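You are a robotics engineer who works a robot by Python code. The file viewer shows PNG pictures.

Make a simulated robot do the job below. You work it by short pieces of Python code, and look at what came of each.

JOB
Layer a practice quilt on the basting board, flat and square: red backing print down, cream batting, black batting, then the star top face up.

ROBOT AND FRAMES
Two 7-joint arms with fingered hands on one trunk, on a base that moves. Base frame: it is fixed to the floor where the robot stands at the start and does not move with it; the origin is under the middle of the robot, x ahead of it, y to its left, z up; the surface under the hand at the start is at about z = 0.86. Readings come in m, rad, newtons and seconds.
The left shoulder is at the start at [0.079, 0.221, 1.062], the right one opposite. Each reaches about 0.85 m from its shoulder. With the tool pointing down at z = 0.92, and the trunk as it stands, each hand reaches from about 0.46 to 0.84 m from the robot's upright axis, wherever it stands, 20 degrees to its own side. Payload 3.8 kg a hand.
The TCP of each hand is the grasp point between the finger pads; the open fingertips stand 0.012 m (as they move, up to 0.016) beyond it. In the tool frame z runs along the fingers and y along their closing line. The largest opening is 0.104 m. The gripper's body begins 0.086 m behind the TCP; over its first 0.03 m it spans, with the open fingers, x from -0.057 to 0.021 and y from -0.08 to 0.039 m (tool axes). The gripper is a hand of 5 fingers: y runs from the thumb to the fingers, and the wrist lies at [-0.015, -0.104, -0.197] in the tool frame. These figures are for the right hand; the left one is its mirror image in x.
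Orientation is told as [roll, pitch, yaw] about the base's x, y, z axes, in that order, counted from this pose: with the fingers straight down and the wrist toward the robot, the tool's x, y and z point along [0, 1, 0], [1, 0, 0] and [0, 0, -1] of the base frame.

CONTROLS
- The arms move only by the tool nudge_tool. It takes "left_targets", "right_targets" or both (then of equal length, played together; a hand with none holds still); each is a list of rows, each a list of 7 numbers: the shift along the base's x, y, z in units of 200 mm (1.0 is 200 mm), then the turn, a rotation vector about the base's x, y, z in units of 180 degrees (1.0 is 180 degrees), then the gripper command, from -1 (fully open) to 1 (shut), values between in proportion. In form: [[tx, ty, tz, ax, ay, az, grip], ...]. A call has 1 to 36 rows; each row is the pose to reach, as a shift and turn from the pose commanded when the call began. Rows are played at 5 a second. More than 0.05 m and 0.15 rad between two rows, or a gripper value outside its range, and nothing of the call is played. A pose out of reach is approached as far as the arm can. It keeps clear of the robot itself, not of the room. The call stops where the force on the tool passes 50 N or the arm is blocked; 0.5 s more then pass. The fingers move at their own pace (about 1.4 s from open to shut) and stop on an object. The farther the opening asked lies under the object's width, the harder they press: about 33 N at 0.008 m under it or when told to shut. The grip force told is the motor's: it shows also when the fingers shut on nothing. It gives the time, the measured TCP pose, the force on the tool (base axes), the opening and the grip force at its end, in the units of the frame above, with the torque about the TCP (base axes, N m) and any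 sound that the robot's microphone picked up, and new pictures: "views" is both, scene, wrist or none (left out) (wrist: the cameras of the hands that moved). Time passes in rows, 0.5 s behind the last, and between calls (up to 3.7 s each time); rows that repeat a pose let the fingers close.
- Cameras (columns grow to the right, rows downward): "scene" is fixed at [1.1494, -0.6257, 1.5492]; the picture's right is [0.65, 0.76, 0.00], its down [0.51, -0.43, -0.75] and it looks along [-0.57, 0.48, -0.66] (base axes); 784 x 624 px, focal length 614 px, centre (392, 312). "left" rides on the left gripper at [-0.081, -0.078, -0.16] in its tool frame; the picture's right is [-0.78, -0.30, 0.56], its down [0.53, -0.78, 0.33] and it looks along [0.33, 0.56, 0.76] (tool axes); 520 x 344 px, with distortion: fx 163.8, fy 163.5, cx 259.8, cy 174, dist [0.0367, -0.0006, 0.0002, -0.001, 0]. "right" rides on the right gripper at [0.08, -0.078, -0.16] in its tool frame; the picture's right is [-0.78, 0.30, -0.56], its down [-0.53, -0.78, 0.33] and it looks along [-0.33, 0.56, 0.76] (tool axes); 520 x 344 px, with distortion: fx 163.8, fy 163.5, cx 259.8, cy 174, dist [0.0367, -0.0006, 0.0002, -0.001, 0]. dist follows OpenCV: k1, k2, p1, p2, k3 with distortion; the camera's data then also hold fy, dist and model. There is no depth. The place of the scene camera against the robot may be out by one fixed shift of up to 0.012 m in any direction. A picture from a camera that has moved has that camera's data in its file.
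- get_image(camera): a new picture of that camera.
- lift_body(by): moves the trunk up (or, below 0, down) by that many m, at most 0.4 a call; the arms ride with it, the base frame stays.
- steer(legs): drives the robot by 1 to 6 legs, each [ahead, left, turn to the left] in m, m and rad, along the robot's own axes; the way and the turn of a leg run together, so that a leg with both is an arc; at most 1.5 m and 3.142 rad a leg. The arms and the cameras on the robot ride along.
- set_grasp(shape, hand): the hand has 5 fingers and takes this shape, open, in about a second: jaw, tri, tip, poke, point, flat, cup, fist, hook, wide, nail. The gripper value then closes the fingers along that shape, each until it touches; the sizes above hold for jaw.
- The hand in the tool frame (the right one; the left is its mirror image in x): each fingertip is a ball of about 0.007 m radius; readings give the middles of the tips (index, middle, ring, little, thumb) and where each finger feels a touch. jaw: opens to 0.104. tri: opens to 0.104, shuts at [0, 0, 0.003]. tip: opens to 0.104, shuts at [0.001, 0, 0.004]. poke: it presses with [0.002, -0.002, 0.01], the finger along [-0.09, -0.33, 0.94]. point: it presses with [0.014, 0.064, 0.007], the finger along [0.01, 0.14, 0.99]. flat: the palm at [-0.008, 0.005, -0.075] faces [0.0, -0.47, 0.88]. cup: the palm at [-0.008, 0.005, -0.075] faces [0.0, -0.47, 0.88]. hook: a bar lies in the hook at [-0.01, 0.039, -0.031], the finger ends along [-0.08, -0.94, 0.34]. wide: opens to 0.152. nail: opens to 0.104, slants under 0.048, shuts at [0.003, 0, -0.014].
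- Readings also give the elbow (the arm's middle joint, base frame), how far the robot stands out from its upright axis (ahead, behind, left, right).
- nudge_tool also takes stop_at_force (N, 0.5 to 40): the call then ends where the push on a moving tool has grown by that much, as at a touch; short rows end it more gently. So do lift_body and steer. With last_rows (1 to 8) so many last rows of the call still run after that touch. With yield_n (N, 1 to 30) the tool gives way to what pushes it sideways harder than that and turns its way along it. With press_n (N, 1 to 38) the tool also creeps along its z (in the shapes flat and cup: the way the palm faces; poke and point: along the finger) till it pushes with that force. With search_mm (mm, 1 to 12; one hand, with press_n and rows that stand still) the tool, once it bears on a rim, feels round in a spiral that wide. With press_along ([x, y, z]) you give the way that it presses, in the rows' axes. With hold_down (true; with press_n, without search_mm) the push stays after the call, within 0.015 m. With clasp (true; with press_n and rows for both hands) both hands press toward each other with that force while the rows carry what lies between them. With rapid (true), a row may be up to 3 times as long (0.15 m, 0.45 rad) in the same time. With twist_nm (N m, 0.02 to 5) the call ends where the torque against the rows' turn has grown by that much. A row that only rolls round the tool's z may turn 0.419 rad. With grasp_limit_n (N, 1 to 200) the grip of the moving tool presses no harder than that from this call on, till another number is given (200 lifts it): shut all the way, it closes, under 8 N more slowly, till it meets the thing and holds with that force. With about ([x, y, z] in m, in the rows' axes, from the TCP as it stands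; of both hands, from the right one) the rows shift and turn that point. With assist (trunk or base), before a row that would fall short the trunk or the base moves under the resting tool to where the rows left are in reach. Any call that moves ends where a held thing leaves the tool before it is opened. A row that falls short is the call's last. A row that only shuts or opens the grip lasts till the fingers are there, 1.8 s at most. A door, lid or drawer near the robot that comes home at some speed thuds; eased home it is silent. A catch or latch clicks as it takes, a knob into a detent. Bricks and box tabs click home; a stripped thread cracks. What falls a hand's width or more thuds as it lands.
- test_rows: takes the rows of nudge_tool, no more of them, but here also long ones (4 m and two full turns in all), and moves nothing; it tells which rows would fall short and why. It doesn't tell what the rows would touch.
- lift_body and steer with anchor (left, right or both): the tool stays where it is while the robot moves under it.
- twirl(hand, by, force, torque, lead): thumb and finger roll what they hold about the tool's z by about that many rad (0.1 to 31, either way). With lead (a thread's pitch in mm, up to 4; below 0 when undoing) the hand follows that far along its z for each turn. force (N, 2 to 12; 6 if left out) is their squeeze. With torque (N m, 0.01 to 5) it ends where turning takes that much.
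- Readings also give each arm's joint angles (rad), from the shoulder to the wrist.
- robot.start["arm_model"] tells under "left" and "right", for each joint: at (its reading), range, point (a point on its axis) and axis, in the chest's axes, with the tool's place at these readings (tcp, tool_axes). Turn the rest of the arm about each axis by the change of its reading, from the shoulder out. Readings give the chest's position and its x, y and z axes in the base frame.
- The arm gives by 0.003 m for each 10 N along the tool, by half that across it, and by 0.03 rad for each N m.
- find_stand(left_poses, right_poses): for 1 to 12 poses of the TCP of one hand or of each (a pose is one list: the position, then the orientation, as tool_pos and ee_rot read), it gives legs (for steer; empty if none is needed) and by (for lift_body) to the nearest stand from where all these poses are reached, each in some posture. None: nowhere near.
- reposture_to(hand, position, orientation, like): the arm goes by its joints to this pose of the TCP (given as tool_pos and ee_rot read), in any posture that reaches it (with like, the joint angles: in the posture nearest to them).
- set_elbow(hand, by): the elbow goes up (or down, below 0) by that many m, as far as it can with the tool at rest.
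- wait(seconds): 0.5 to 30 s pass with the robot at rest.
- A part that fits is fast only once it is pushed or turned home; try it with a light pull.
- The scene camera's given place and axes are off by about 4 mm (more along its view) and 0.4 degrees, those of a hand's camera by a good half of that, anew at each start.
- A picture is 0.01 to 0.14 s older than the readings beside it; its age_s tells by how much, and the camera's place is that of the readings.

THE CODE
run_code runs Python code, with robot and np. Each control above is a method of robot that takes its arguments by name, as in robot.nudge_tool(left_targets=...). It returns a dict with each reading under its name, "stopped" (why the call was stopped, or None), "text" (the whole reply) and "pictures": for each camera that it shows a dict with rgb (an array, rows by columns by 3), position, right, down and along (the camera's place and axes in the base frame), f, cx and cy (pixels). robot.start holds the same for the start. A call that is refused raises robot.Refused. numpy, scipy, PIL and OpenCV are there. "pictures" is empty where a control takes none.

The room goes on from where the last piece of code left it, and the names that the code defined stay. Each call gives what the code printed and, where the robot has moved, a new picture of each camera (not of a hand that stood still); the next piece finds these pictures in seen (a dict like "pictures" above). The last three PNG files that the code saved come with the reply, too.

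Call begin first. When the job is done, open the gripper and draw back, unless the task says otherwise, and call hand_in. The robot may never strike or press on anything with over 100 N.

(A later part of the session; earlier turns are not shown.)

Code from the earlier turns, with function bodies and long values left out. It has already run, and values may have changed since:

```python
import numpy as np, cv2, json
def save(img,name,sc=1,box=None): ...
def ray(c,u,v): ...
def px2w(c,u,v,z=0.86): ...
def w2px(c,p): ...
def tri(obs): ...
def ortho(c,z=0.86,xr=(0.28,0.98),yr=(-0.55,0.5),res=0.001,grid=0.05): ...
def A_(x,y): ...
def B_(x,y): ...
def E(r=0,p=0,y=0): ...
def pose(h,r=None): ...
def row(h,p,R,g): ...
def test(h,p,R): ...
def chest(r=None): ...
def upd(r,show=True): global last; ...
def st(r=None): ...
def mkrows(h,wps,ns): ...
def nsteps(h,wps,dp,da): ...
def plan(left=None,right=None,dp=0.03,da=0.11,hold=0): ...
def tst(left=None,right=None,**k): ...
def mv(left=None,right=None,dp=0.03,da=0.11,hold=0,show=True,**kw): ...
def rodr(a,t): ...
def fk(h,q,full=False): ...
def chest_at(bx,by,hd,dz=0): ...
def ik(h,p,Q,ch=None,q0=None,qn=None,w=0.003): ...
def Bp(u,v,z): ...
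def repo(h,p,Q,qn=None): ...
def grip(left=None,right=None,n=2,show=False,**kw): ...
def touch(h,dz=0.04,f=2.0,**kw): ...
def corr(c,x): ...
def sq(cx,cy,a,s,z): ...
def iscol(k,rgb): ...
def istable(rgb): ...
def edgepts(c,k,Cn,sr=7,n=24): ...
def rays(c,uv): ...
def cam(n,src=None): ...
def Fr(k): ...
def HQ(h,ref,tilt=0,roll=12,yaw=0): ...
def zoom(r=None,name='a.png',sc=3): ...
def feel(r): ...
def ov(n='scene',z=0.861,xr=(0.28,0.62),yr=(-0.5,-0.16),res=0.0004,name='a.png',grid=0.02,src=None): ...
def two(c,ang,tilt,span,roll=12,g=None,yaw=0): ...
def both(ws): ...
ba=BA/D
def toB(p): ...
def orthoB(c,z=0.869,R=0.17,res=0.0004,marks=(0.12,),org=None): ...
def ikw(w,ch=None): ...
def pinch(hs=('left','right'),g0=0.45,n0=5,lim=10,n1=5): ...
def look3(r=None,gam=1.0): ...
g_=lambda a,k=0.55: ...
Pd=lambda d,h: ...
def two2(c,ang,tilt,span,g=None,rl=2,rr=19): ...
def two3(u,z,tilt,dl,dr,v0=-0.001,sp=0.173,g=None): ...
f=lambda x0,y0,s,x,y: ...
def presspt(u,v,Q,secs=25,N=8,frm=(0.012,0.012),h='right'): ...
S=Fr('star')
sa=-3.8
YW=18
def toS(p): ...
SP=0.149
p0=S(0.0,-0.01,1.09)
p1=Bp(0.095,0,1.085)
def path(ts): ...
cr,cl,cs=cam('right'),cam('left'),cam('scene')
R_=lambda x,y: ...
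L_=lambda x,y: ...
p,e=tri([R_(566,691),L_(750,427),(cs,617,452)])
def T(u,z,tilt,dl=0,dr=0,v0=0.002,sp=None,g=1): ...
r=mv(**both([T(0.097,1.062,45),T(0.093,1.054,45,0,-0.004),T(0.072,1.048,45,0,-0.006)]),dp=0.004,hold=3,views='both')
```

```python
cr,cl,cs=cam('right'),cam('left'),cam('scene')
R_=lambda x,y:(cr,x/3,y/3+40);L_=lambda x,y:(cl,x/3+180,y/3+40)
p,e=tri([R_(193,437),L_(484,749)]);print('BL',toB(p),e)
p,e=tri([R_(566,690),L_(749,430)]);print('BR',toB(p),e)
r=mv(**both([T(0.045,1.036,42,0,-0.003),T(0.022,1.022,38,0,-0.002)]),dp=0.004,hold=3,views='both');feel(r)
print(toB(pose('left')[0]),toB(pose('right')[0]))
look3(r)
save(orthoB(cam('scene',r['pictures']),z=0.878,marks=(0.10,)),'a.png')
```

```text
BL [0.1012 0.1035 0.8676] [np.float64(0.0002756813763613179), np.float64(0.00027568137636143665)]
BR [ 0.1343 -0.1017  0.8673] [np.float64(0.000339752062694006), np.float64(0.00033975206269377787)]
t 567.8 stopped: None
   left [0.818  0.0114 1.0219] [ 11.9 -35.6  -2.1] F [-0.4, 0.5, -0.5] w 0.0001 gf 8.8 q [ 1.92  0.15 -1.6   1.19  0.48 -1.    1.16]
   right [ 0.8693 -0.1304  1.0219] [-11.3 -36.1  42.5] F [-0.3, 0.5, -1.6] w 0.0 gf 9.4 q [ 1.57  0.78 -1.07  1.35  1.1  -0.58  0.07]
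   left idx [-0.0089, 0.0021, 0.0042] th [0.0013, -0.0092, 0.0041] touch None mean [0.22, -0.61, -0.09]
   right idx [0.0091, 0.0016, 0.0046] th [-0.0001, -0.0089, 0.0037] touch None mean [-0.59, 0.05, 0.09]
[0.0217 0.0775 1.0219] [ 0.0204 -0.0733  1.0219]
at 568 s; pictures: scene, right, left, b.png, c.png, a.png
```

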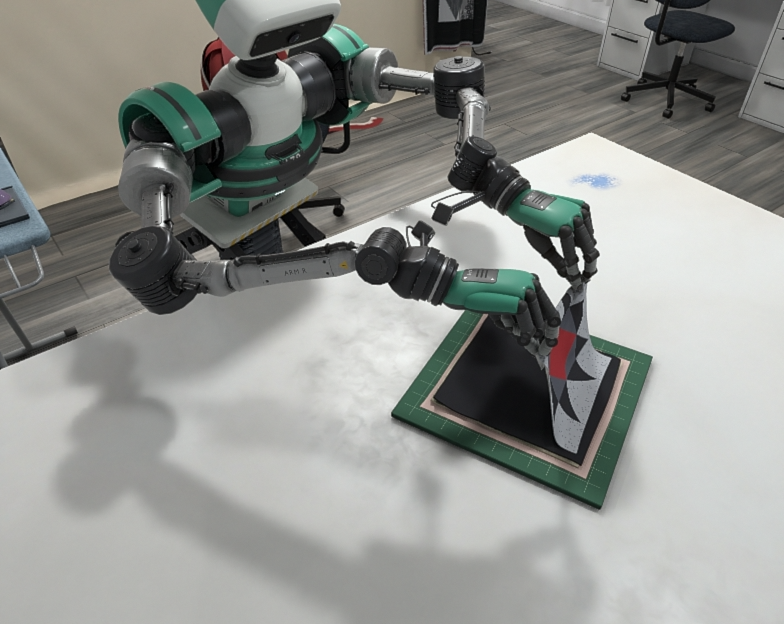

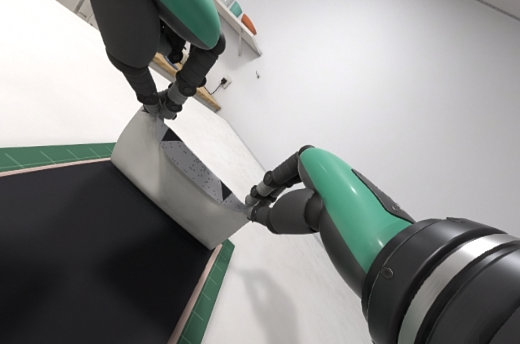

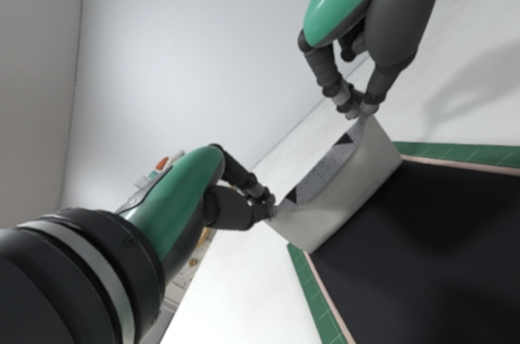

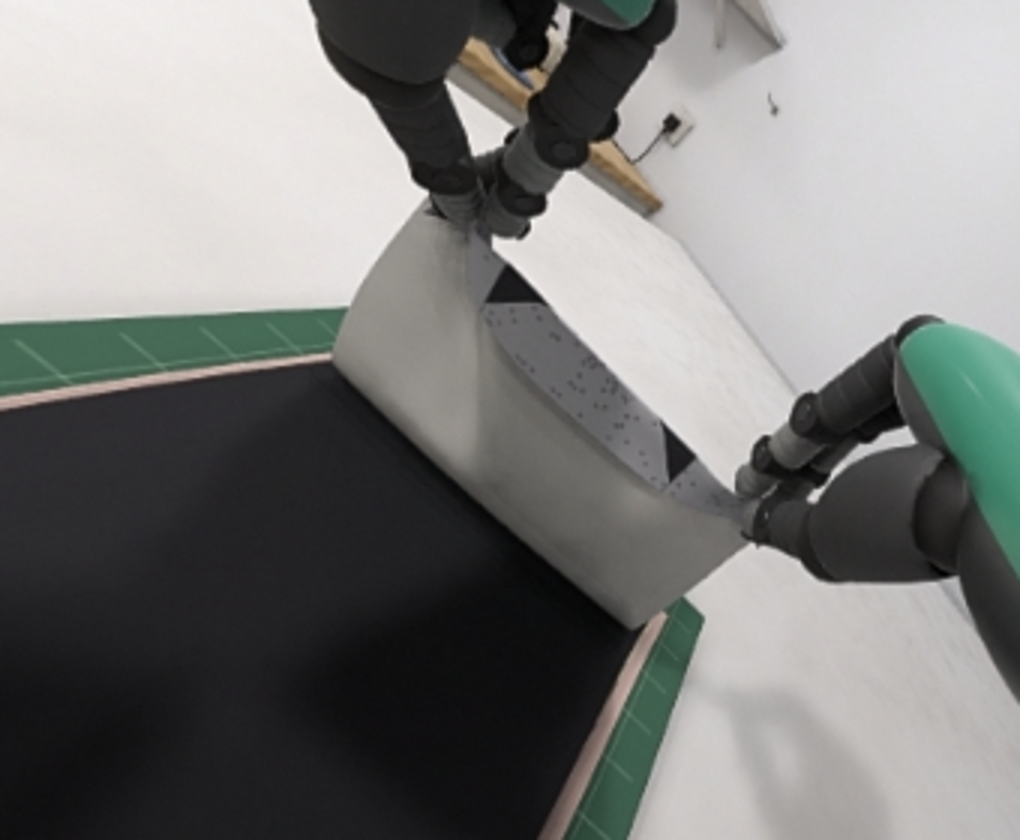

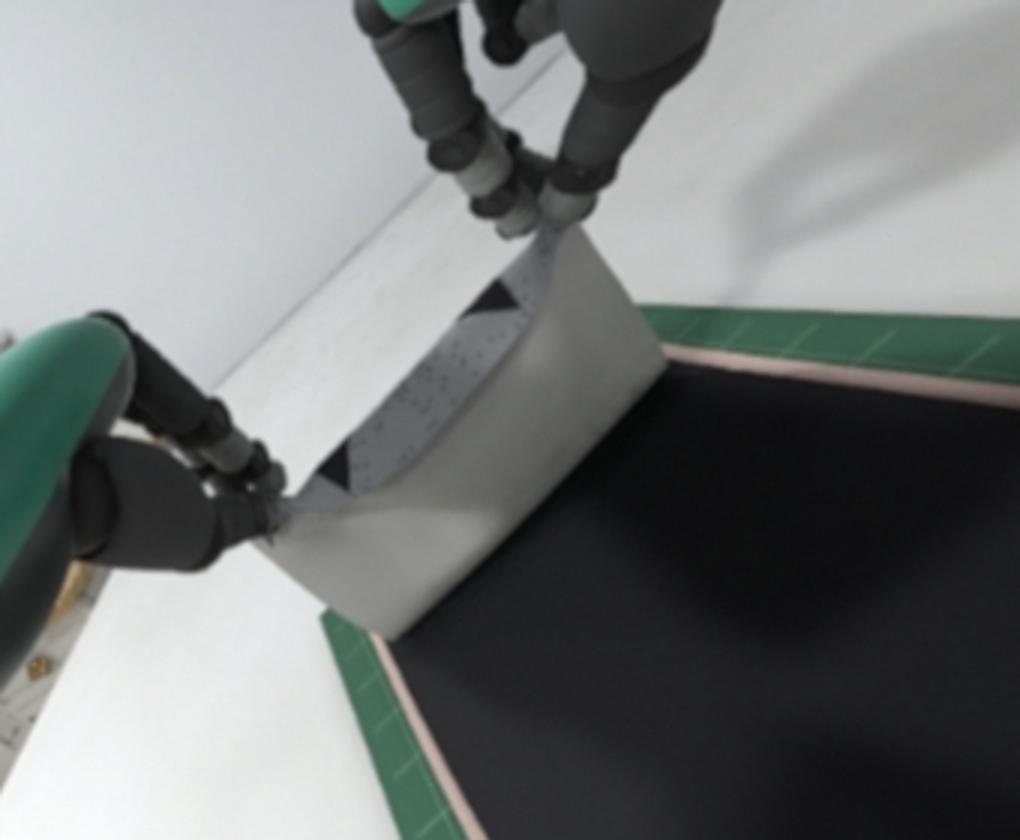

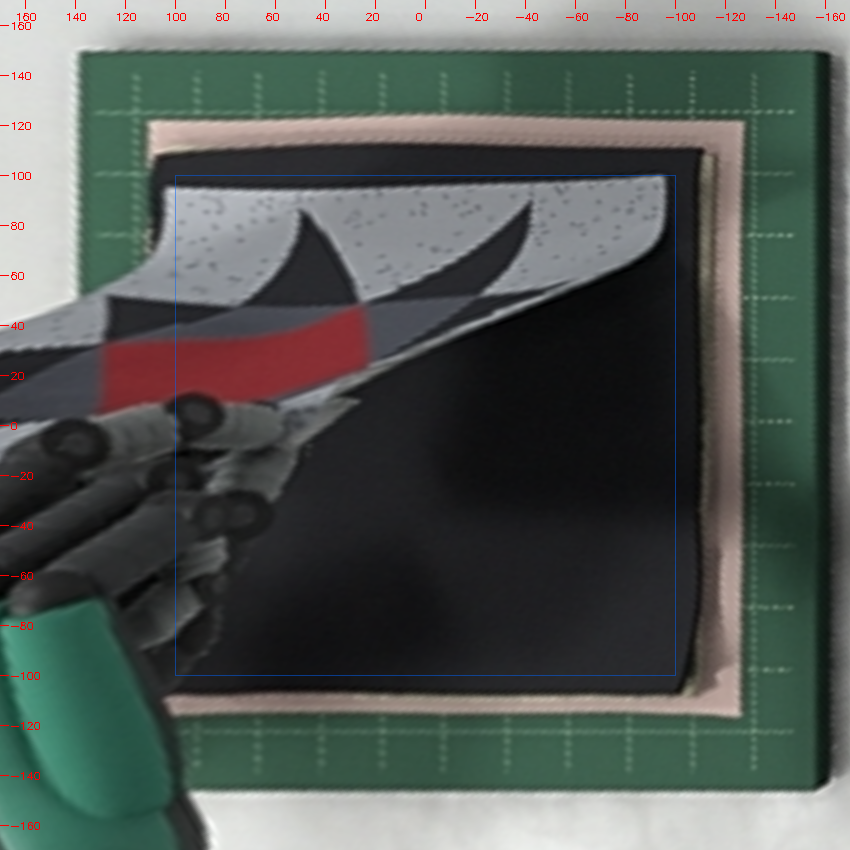

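```python
r=mv(**both([T(0.05,1.04,42),T(0.08,1.06,45),T(0.098,1.075,45)]),dp=0.005,hold=2,show=False)
v0=-0.0005
r=mv(**both([T(0.104,1.072,45,v0=v0)]),dp=0.003,hold=6,show=True)
r=mv(**both([T(0.104,1.062,45,v0=v0),T(0.100,1.054,45,0,-0.005,v0),T(0.079,1.048,45,0,-0.008,v0),T(0.052,1.036,42,0,-0.005,v0),T(0.029,1.022,38,0,-0.004,v0)]),dp=0.004,hold=3,views='both');feel(r)
print(toB(pose('left')[0]),toB(pose('right')[0]))
save(orthoB(cam('scene',r['pictures']),z=0.878,marks=(0.10,)),'a.png')
```

```text
t 574.5 stopped: None
   left [0.8974 0.0358 1.0719] [ 15.2 -42.5  -4.3] F [0.5, -0.3, 0.0] w 0.0001 gf 8.8 q [ 1.94 -0.1  -1.58  0.59  0.49 -0.67  1.  ]
   right [ 0.9501 -0.1039  1.0708] [-15.5 -42.6  45.4] F [-1.2, 0.5, 0.1] w 0.0 gf 8.7 q [ 1.71  0.44 -0.99  0.76  1.39 -0.48 -0.47]
t 581.1 stopped: None
   left [0.8251 0.0111 1.0231] [ 11.9 -35.5  -2.4] F [0.5, 0.1, 0.6] w 0.0001 gf 8.7 q [ 1.94  0.14 -1.62  1.15  0.51 -0.97  1.15]
   right [ 0.8734 -0.1307  1.0228] [-11.3 -35.7  42.3] F [0.0, 0.4, -0.3] w 0.0 gf 8.4 q [ 1.6   0.77 -1.08  1.32  1.13 -0.59  0.04]
   left idx [-0.0089, 0.0021, 0.0042] th [0.0013, -0.0092, 0.0041] touch None mean [-0.4, -0.85, -0.35]
   right idx [0.0093, 0.003, 0.0041] th [-0.0001, -0.0089, 0.0037] touch None mean [0.01, 0.35, -0.03]
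[0.0282 0.0747 1.0231] [ 0.0241 -0.075   1.0228]
at 581 s; pictures: scene, right, left, a.png
```

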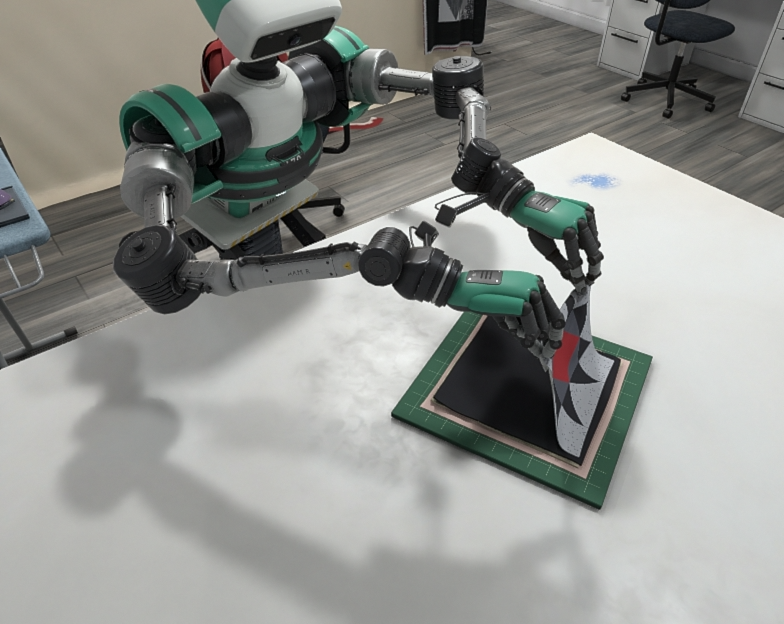

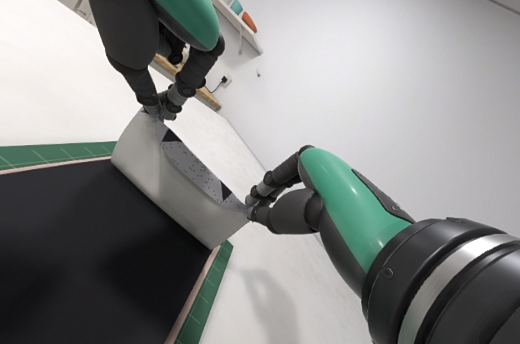

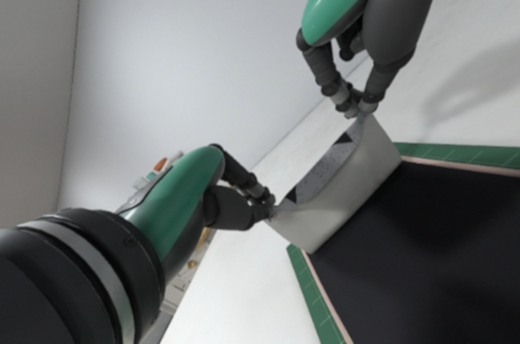

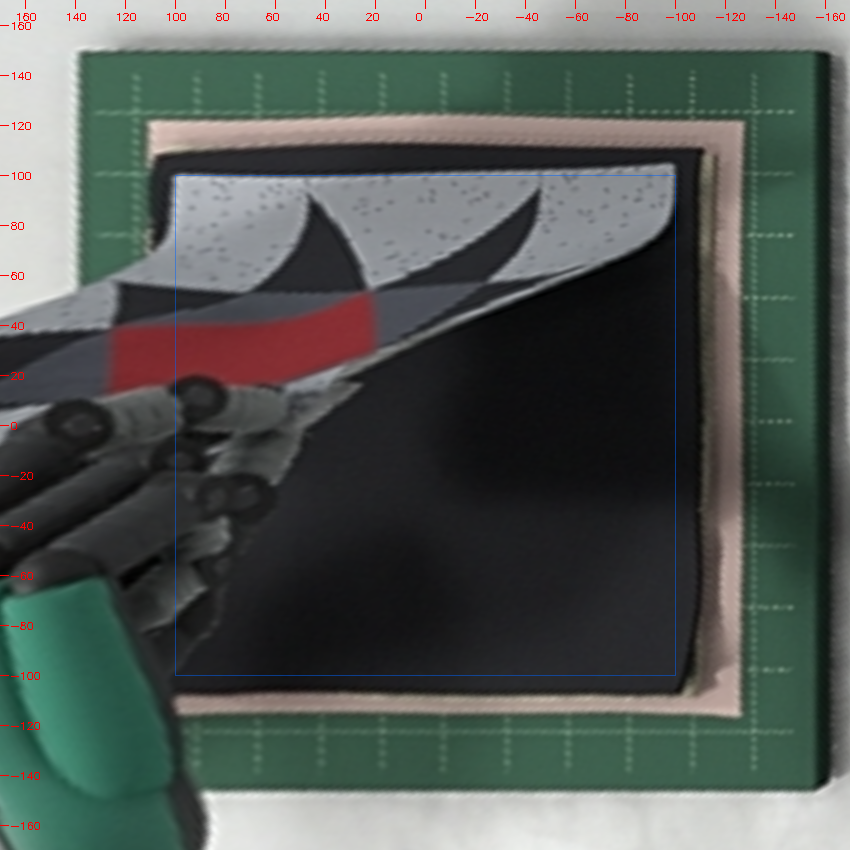

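```python
v0=0.0
r=mv(**both([T(0.002,0.995,30,0,-0.002,v0),T(-0.018,0.969,22,0,-0.001,v0),T(-0.035,0.944,14,0,0,v0)]),dp=0.004,hold=3,views='both');feel(r)
print(toB(pose('left')[0]),toB(pose('right')[0]),r['left_elbow'],r['right_elbow'])
look3(r)
save(orthoB(cam('scene',r['pictures']),z=0.878,marks=(0.10,)),'a.png')
```

```text
t 587.3 stopped: None
   left [ 0.7665 -0.0116  0.9428] [  2.2 -13.2   2.1] F [-0.4, -0.6, -0.3] w 0.0001 gf 8.9 q [ 1.86  0.15 -1.53  1.19  0.87 -1.12  1.  ]
   right [ 0.8186 -0.1509  0.9438] [ -2.5 -13.   38.8] F [0.2, -0.1, -0.8] w 0.0 gf 8.7 q [ 1.6   0.78 -1.12  1.34  1.28 -0.95  0.03]
   left idx [-0.0089, 0.0021, 0.0042] th [0.0, -0.0081, 0.0043] touch None mean [0.07, -0.02, -0.5]
   right idx [0.0093, 0.003, 0.0041] th [-0.0001, -0.0089, 0.0037] touch None mean [-0.1, 0.18, -0.23]
[-0.0346  0.0739  0.9428] [-0.0343 -0.0748  0.9438] [0.3741, 0.2113, 1.0912] [0.4471, -0.4336, 1.035]
at 587 s; pictures: scene, right, left, b.png, c.png, a.png
```

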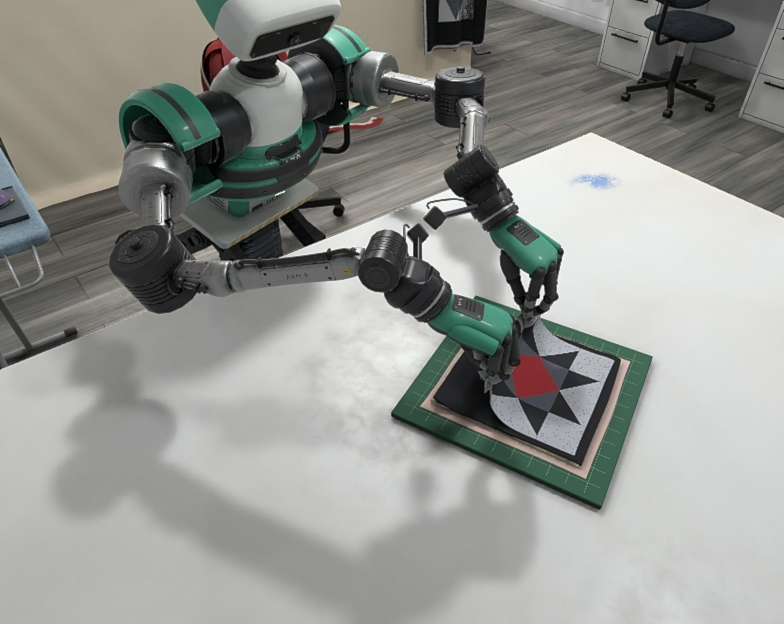

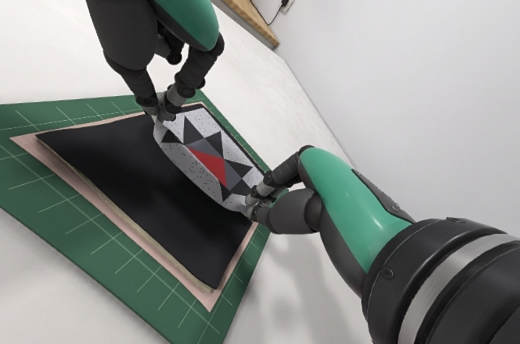

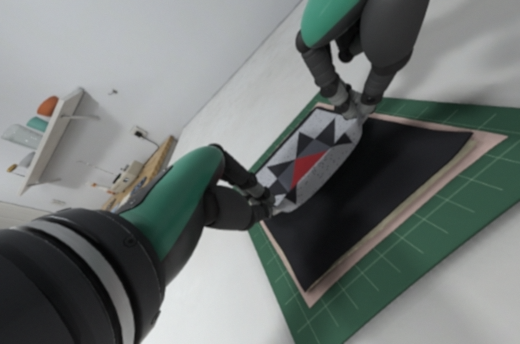

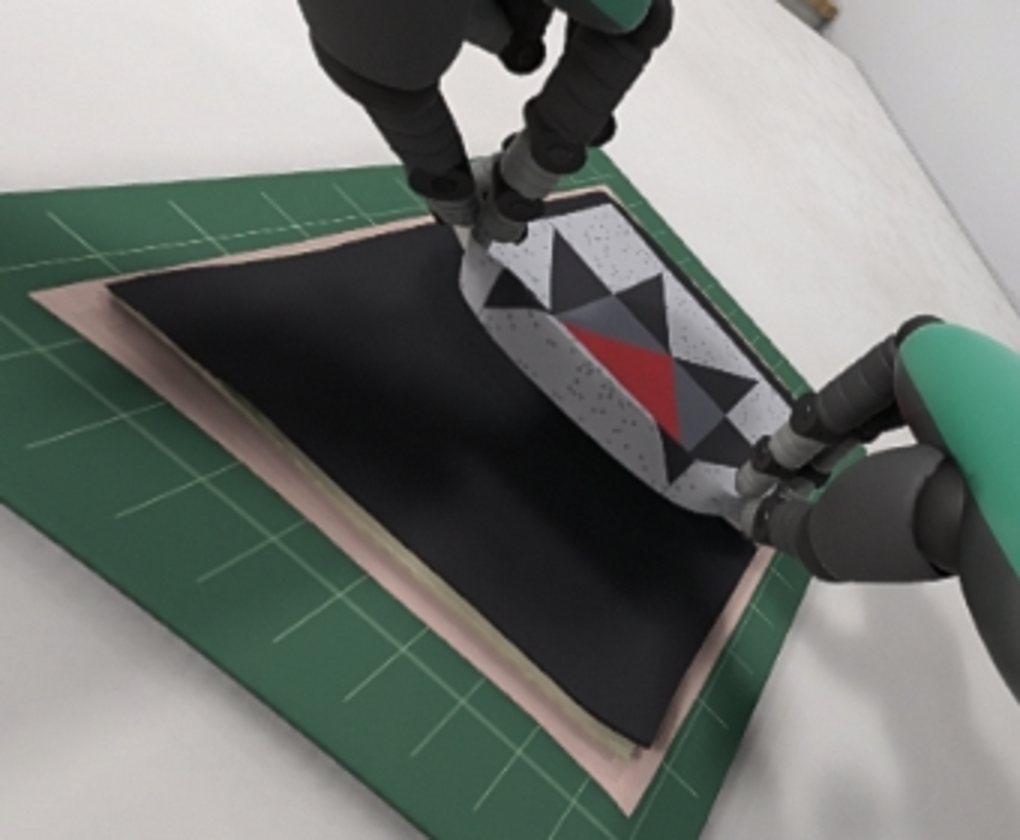

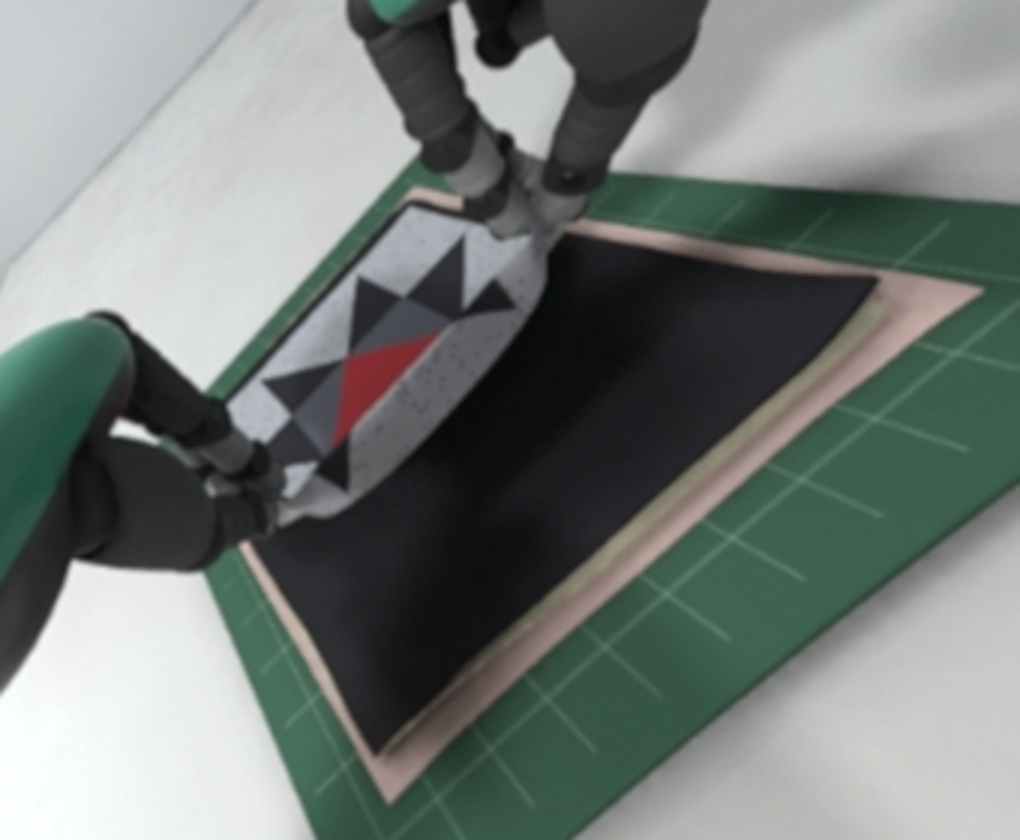

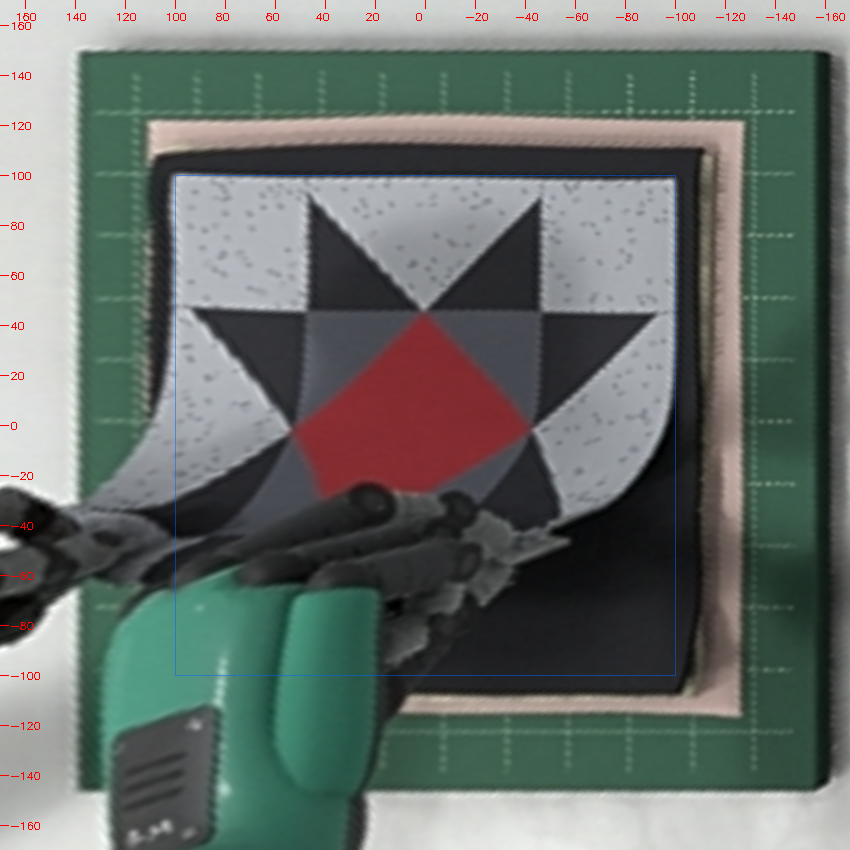

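```python
r=mv(**both([T(-0.048,0.925,7,0,0,v0),T(-0.058,0.909,0,0,0,v0)]),dp=0.003,hold=3,views='both');feel(r)
print(toB(pose('left')[0]),toB(pose('right')[0]),r['left_elbow'],r['right_elbow'])
look3(r)
save(orthoB(cam('scene',r['pictures']),z=0.878,marks=(0.10,)),'a.png')
```

```text
t 591.0 stopped: None
   left [ 0.745  -0.0176  0.9088] [-1.9 -0.3  2.6] F [0.6, -1.3, 0.3] w 0.0001 gf 8.5 q [ 1.82  0.11 -1.49  1.07  1.08 -1.19  0.88]
   right [ 0.7959 -0.1591  0.9098] [ 2.1 -0.1 38.5] F [-0.6, 0.6, 0.0] w 0.0 gf 9.3 q [ 1.64  0.72 -1.18  1.22  1.39 -1.14 -0.  ]
   left idx [-0.0089, 0.0021, 0.0042] th [0.0, -0.0081, 0.0043] touch None mean [0.54, -0.29, -0.23]
   right idx [0.0093, 0.003, 0.0041] th [-0.0001, -0.0089, 0.0037] touch None mean [-0.29, 0.54, 0.0]
[-0.0569  0.0757  0.9088] [-0.0584 -0.0746  0.9098] [0.3787, 0.1993, 1.078] [0.4533, -0.4128, 1.0394]
at 591 s; pictures: scene, right, left, b.png, c.png, a.png
```

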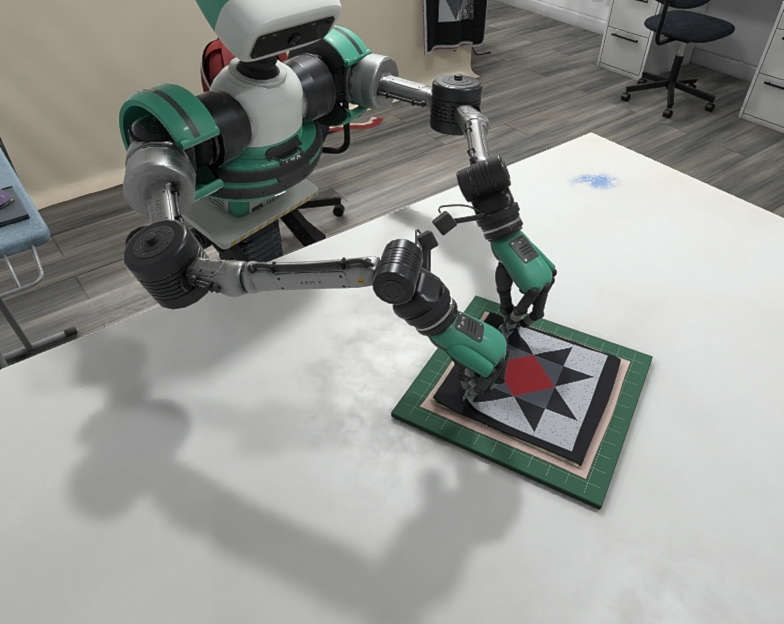

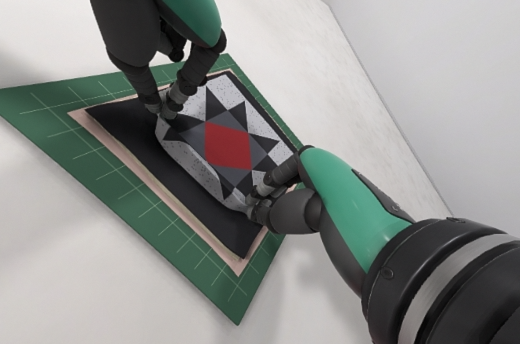

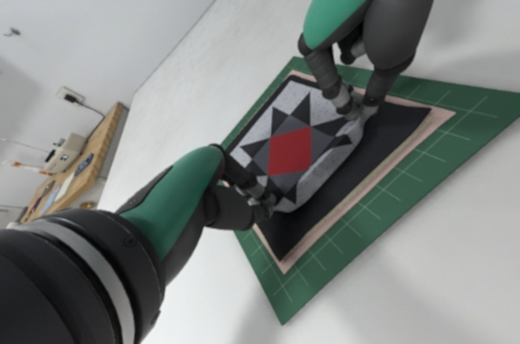

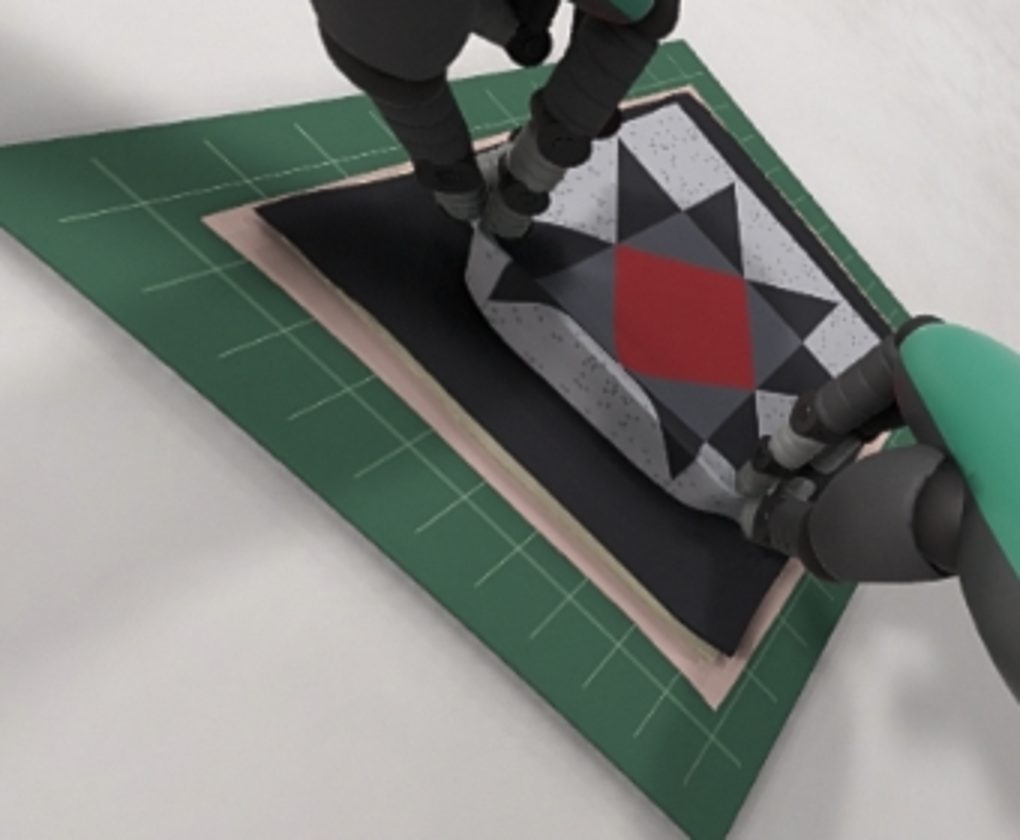

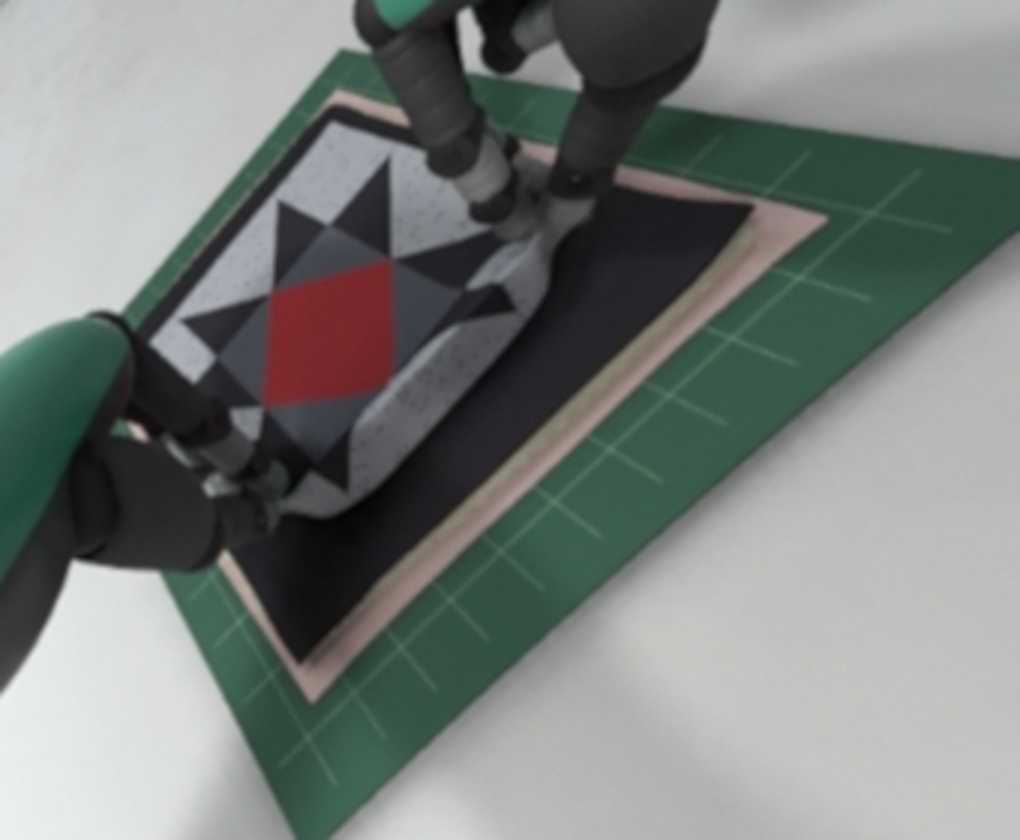

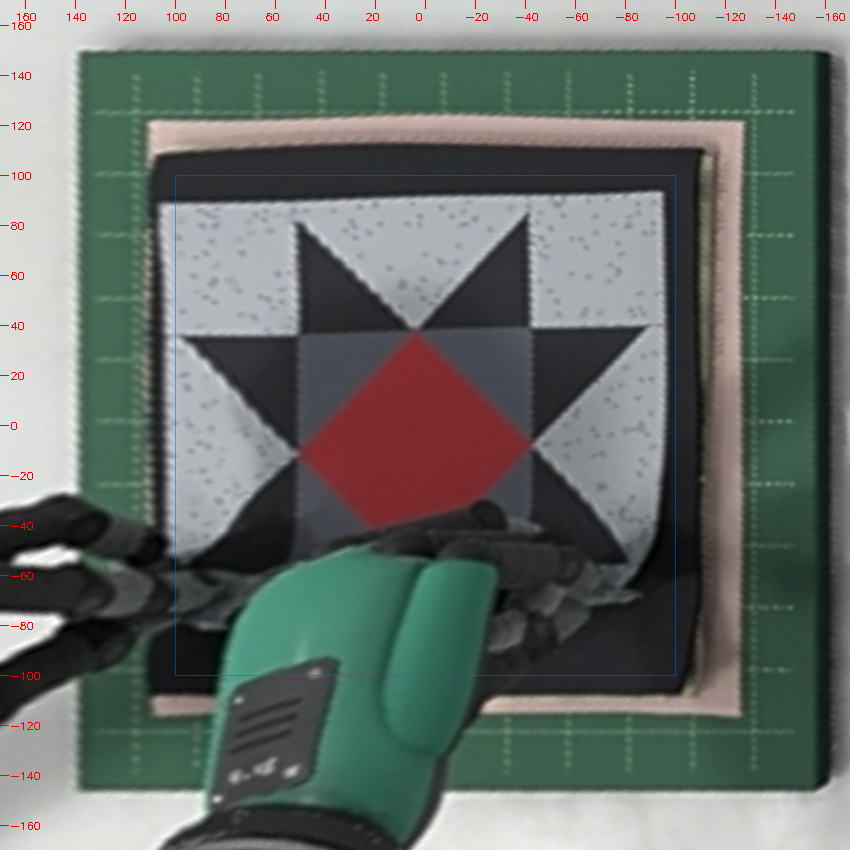

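```python
r=mv(**both([T(-0.04,0.935,8),T(-0.015,0.975,22),T(0.02,1.02,35),T(0.05,1.048,42)]),dp=0.006,hold=0,show=False)
print(r['stopped'])
v0=-0.0005
r=mv(**both([T(0.08,1.072,45,v0=v0),T(0.105,1.074,45,v0=v0)]),dp=0.004,hold=8,views='both');feel(r)
look3(r)
```

```text
None
t 602.8 stopped: None
   left [0.8975 0.0363 1.0733] [ 15.8 -42.2  -4.6] F [-0.3, -0.4, -1.3] w 0.0001 gf 9.5 q [ 1.95 -0.1  -1.58  0.58  0.51 -0.67  0.97]
   right [ 0.9484 -0.1033  1.0729] [-15.  -42.3  44.6] F [-0.6, 0.1, -0.7] w 0.0 gf 9.3 q [ 1.72  0.45 -1.02  0.77  1.38 -0.48 -0.43]
   left idx [-0.0093, 0.0015, 0.0036] th [0.0012, -0.0091, 0.0034] touch None mean [0.1, -0.01, -0.3]
   right idx [0.0089, 0.0021, 0.004] th [-0.0001, -0.0089, 0.0037] touch None mean [-0.09, 0.37, 0.18]
at 603 s; pictures: scene, right, left, b.png, c.png
```

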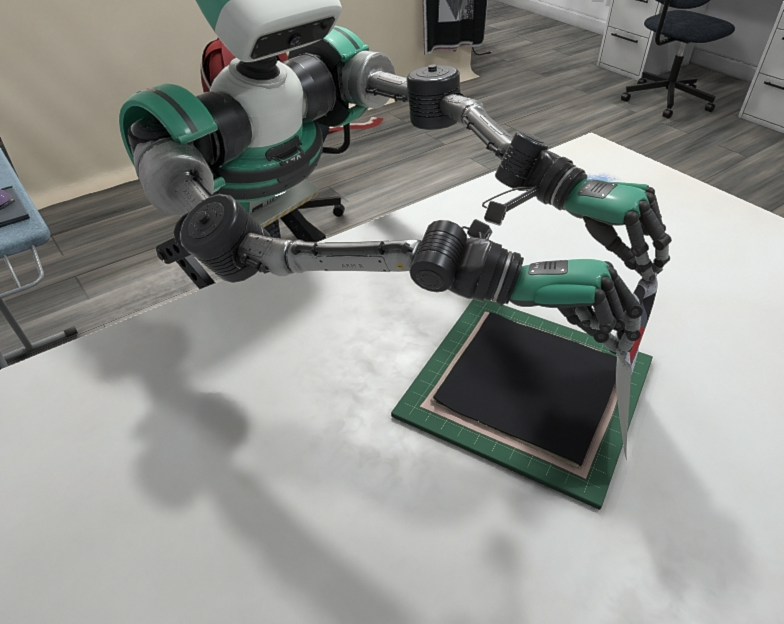

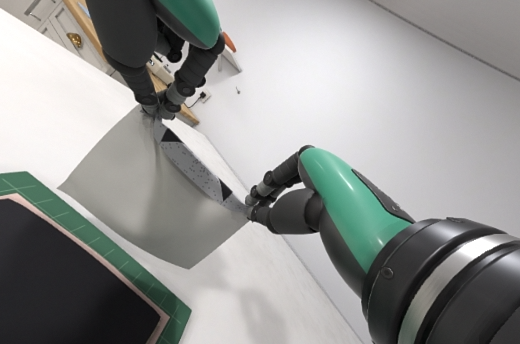

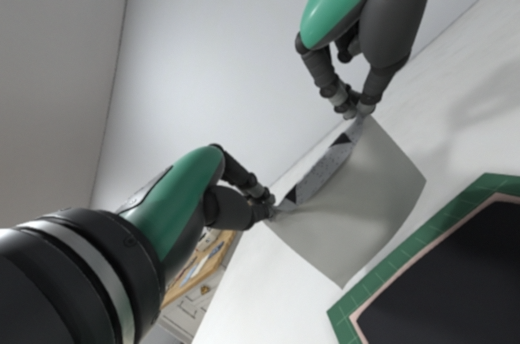

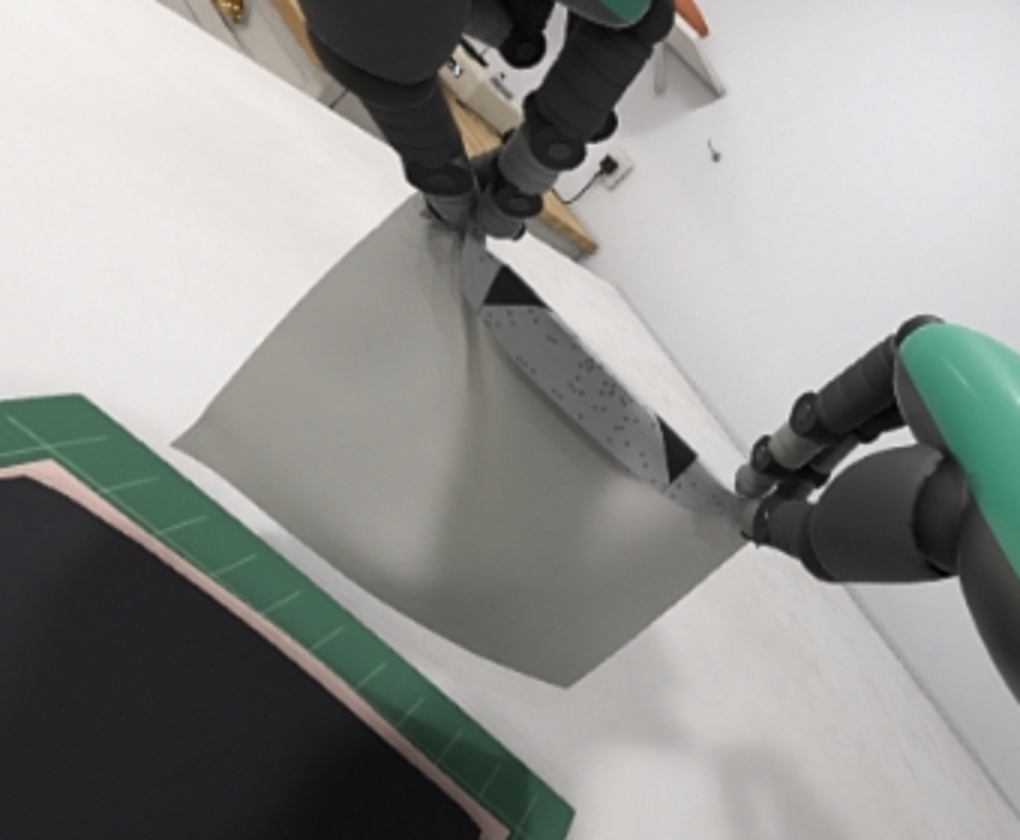

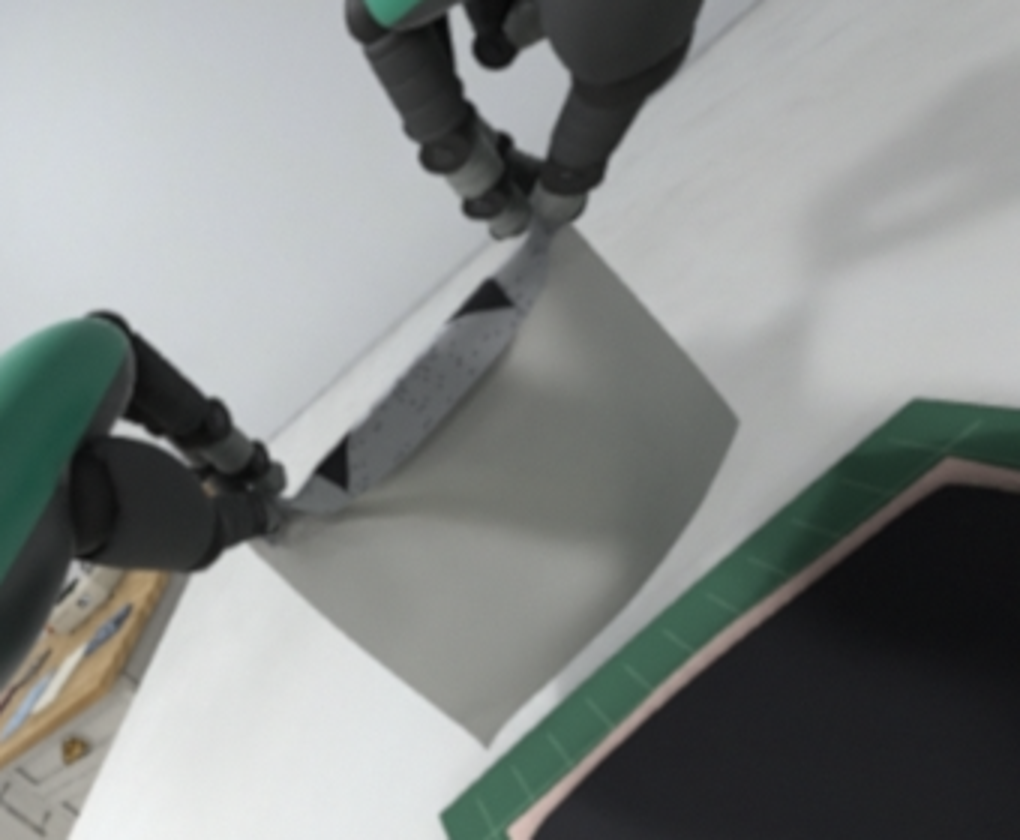

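```python
r=mv(**both([T(0.100,1.064,45,v0=v0),T(0.092,1.056,45,0,-0.005,v0),T(0.079,1.049,45,0,-0.008,v0),T(0.054,1.036,42,0,-0.005,v0),T(0.031,1.022,38,0,-0.004,v0)]),dp=0.004,hold=3,views='both');feel(r)
print(toB(pose('left')[0]),toB(pose('right')[0]))
save(orthoB(cam('scene',r['pictures']),z=0.878,marks=(0.10,)),'a.png')
```

```text
t 608.9 stopped: None
   left [0.829  0.0116 1.0221] [ 11.1 -35.8  -1.8] F [0.0, -0.1, 0.6] w 0.0001 gf 9.0 q [ 1.93  0.14 -1.6   1.14  0.5  -0.96  1.15]
   right [ 0.8753 -0.1297  1.0219] [-11.7 -35.9  43.2] F [0.6, 0.9, 0.5] w 0.0 gf 8.7 q [ 1.6   0.75 -1.08  1.3   1.14 -0.58  0.01]
   left idx [-0.0093, 0.0015, 0.0036] th [0.0013, -0.0079, 0.0041] touch None mean [-0.31, -0.17, 0.05]
   right idx [0.0089, 0.0021, 0.004] th [-0.0001, -0.0089, 0.0037] touch None mean [0.0, 0.0, -0.25]
[0.0321 0.0739 1.0221] [ 0.0262 -0.0747  1.0219]
at 609 s; pictures: scene, right, left, a.png
```

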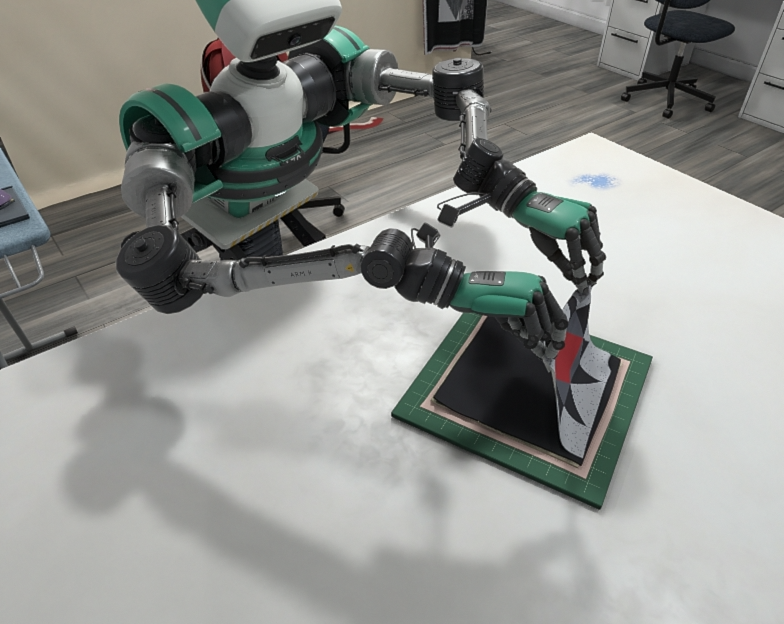

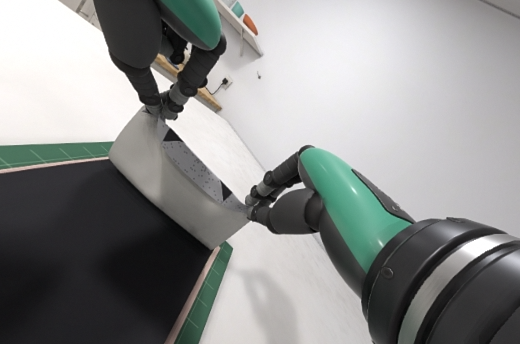

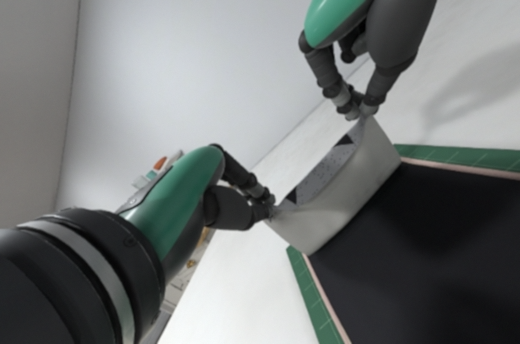

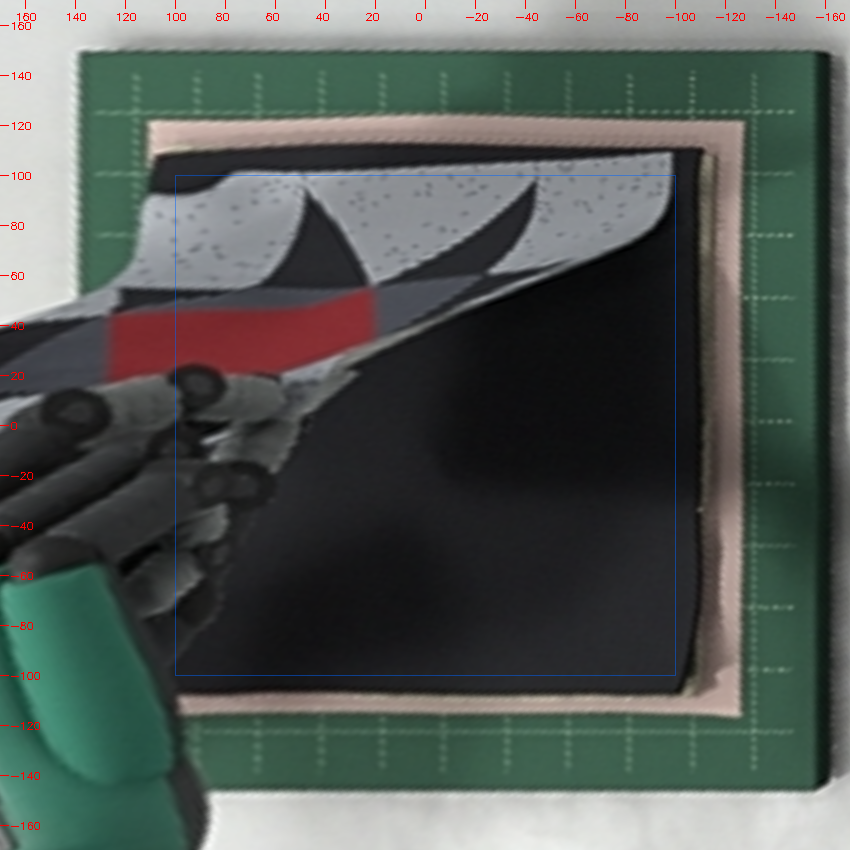

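```python
save(seen['scene']['rgb'],'a.png',8,(550,320,670,410))
save(g_(seen['right']['rgb'],0.7),'b.png',8,(70,120,190,210))
save(g_(seen['left']['rgb'],0.7),'c.png',8,(260,200,380,290))
```

```text
at 609 s; pictures: a.png, b.png, c.png
```

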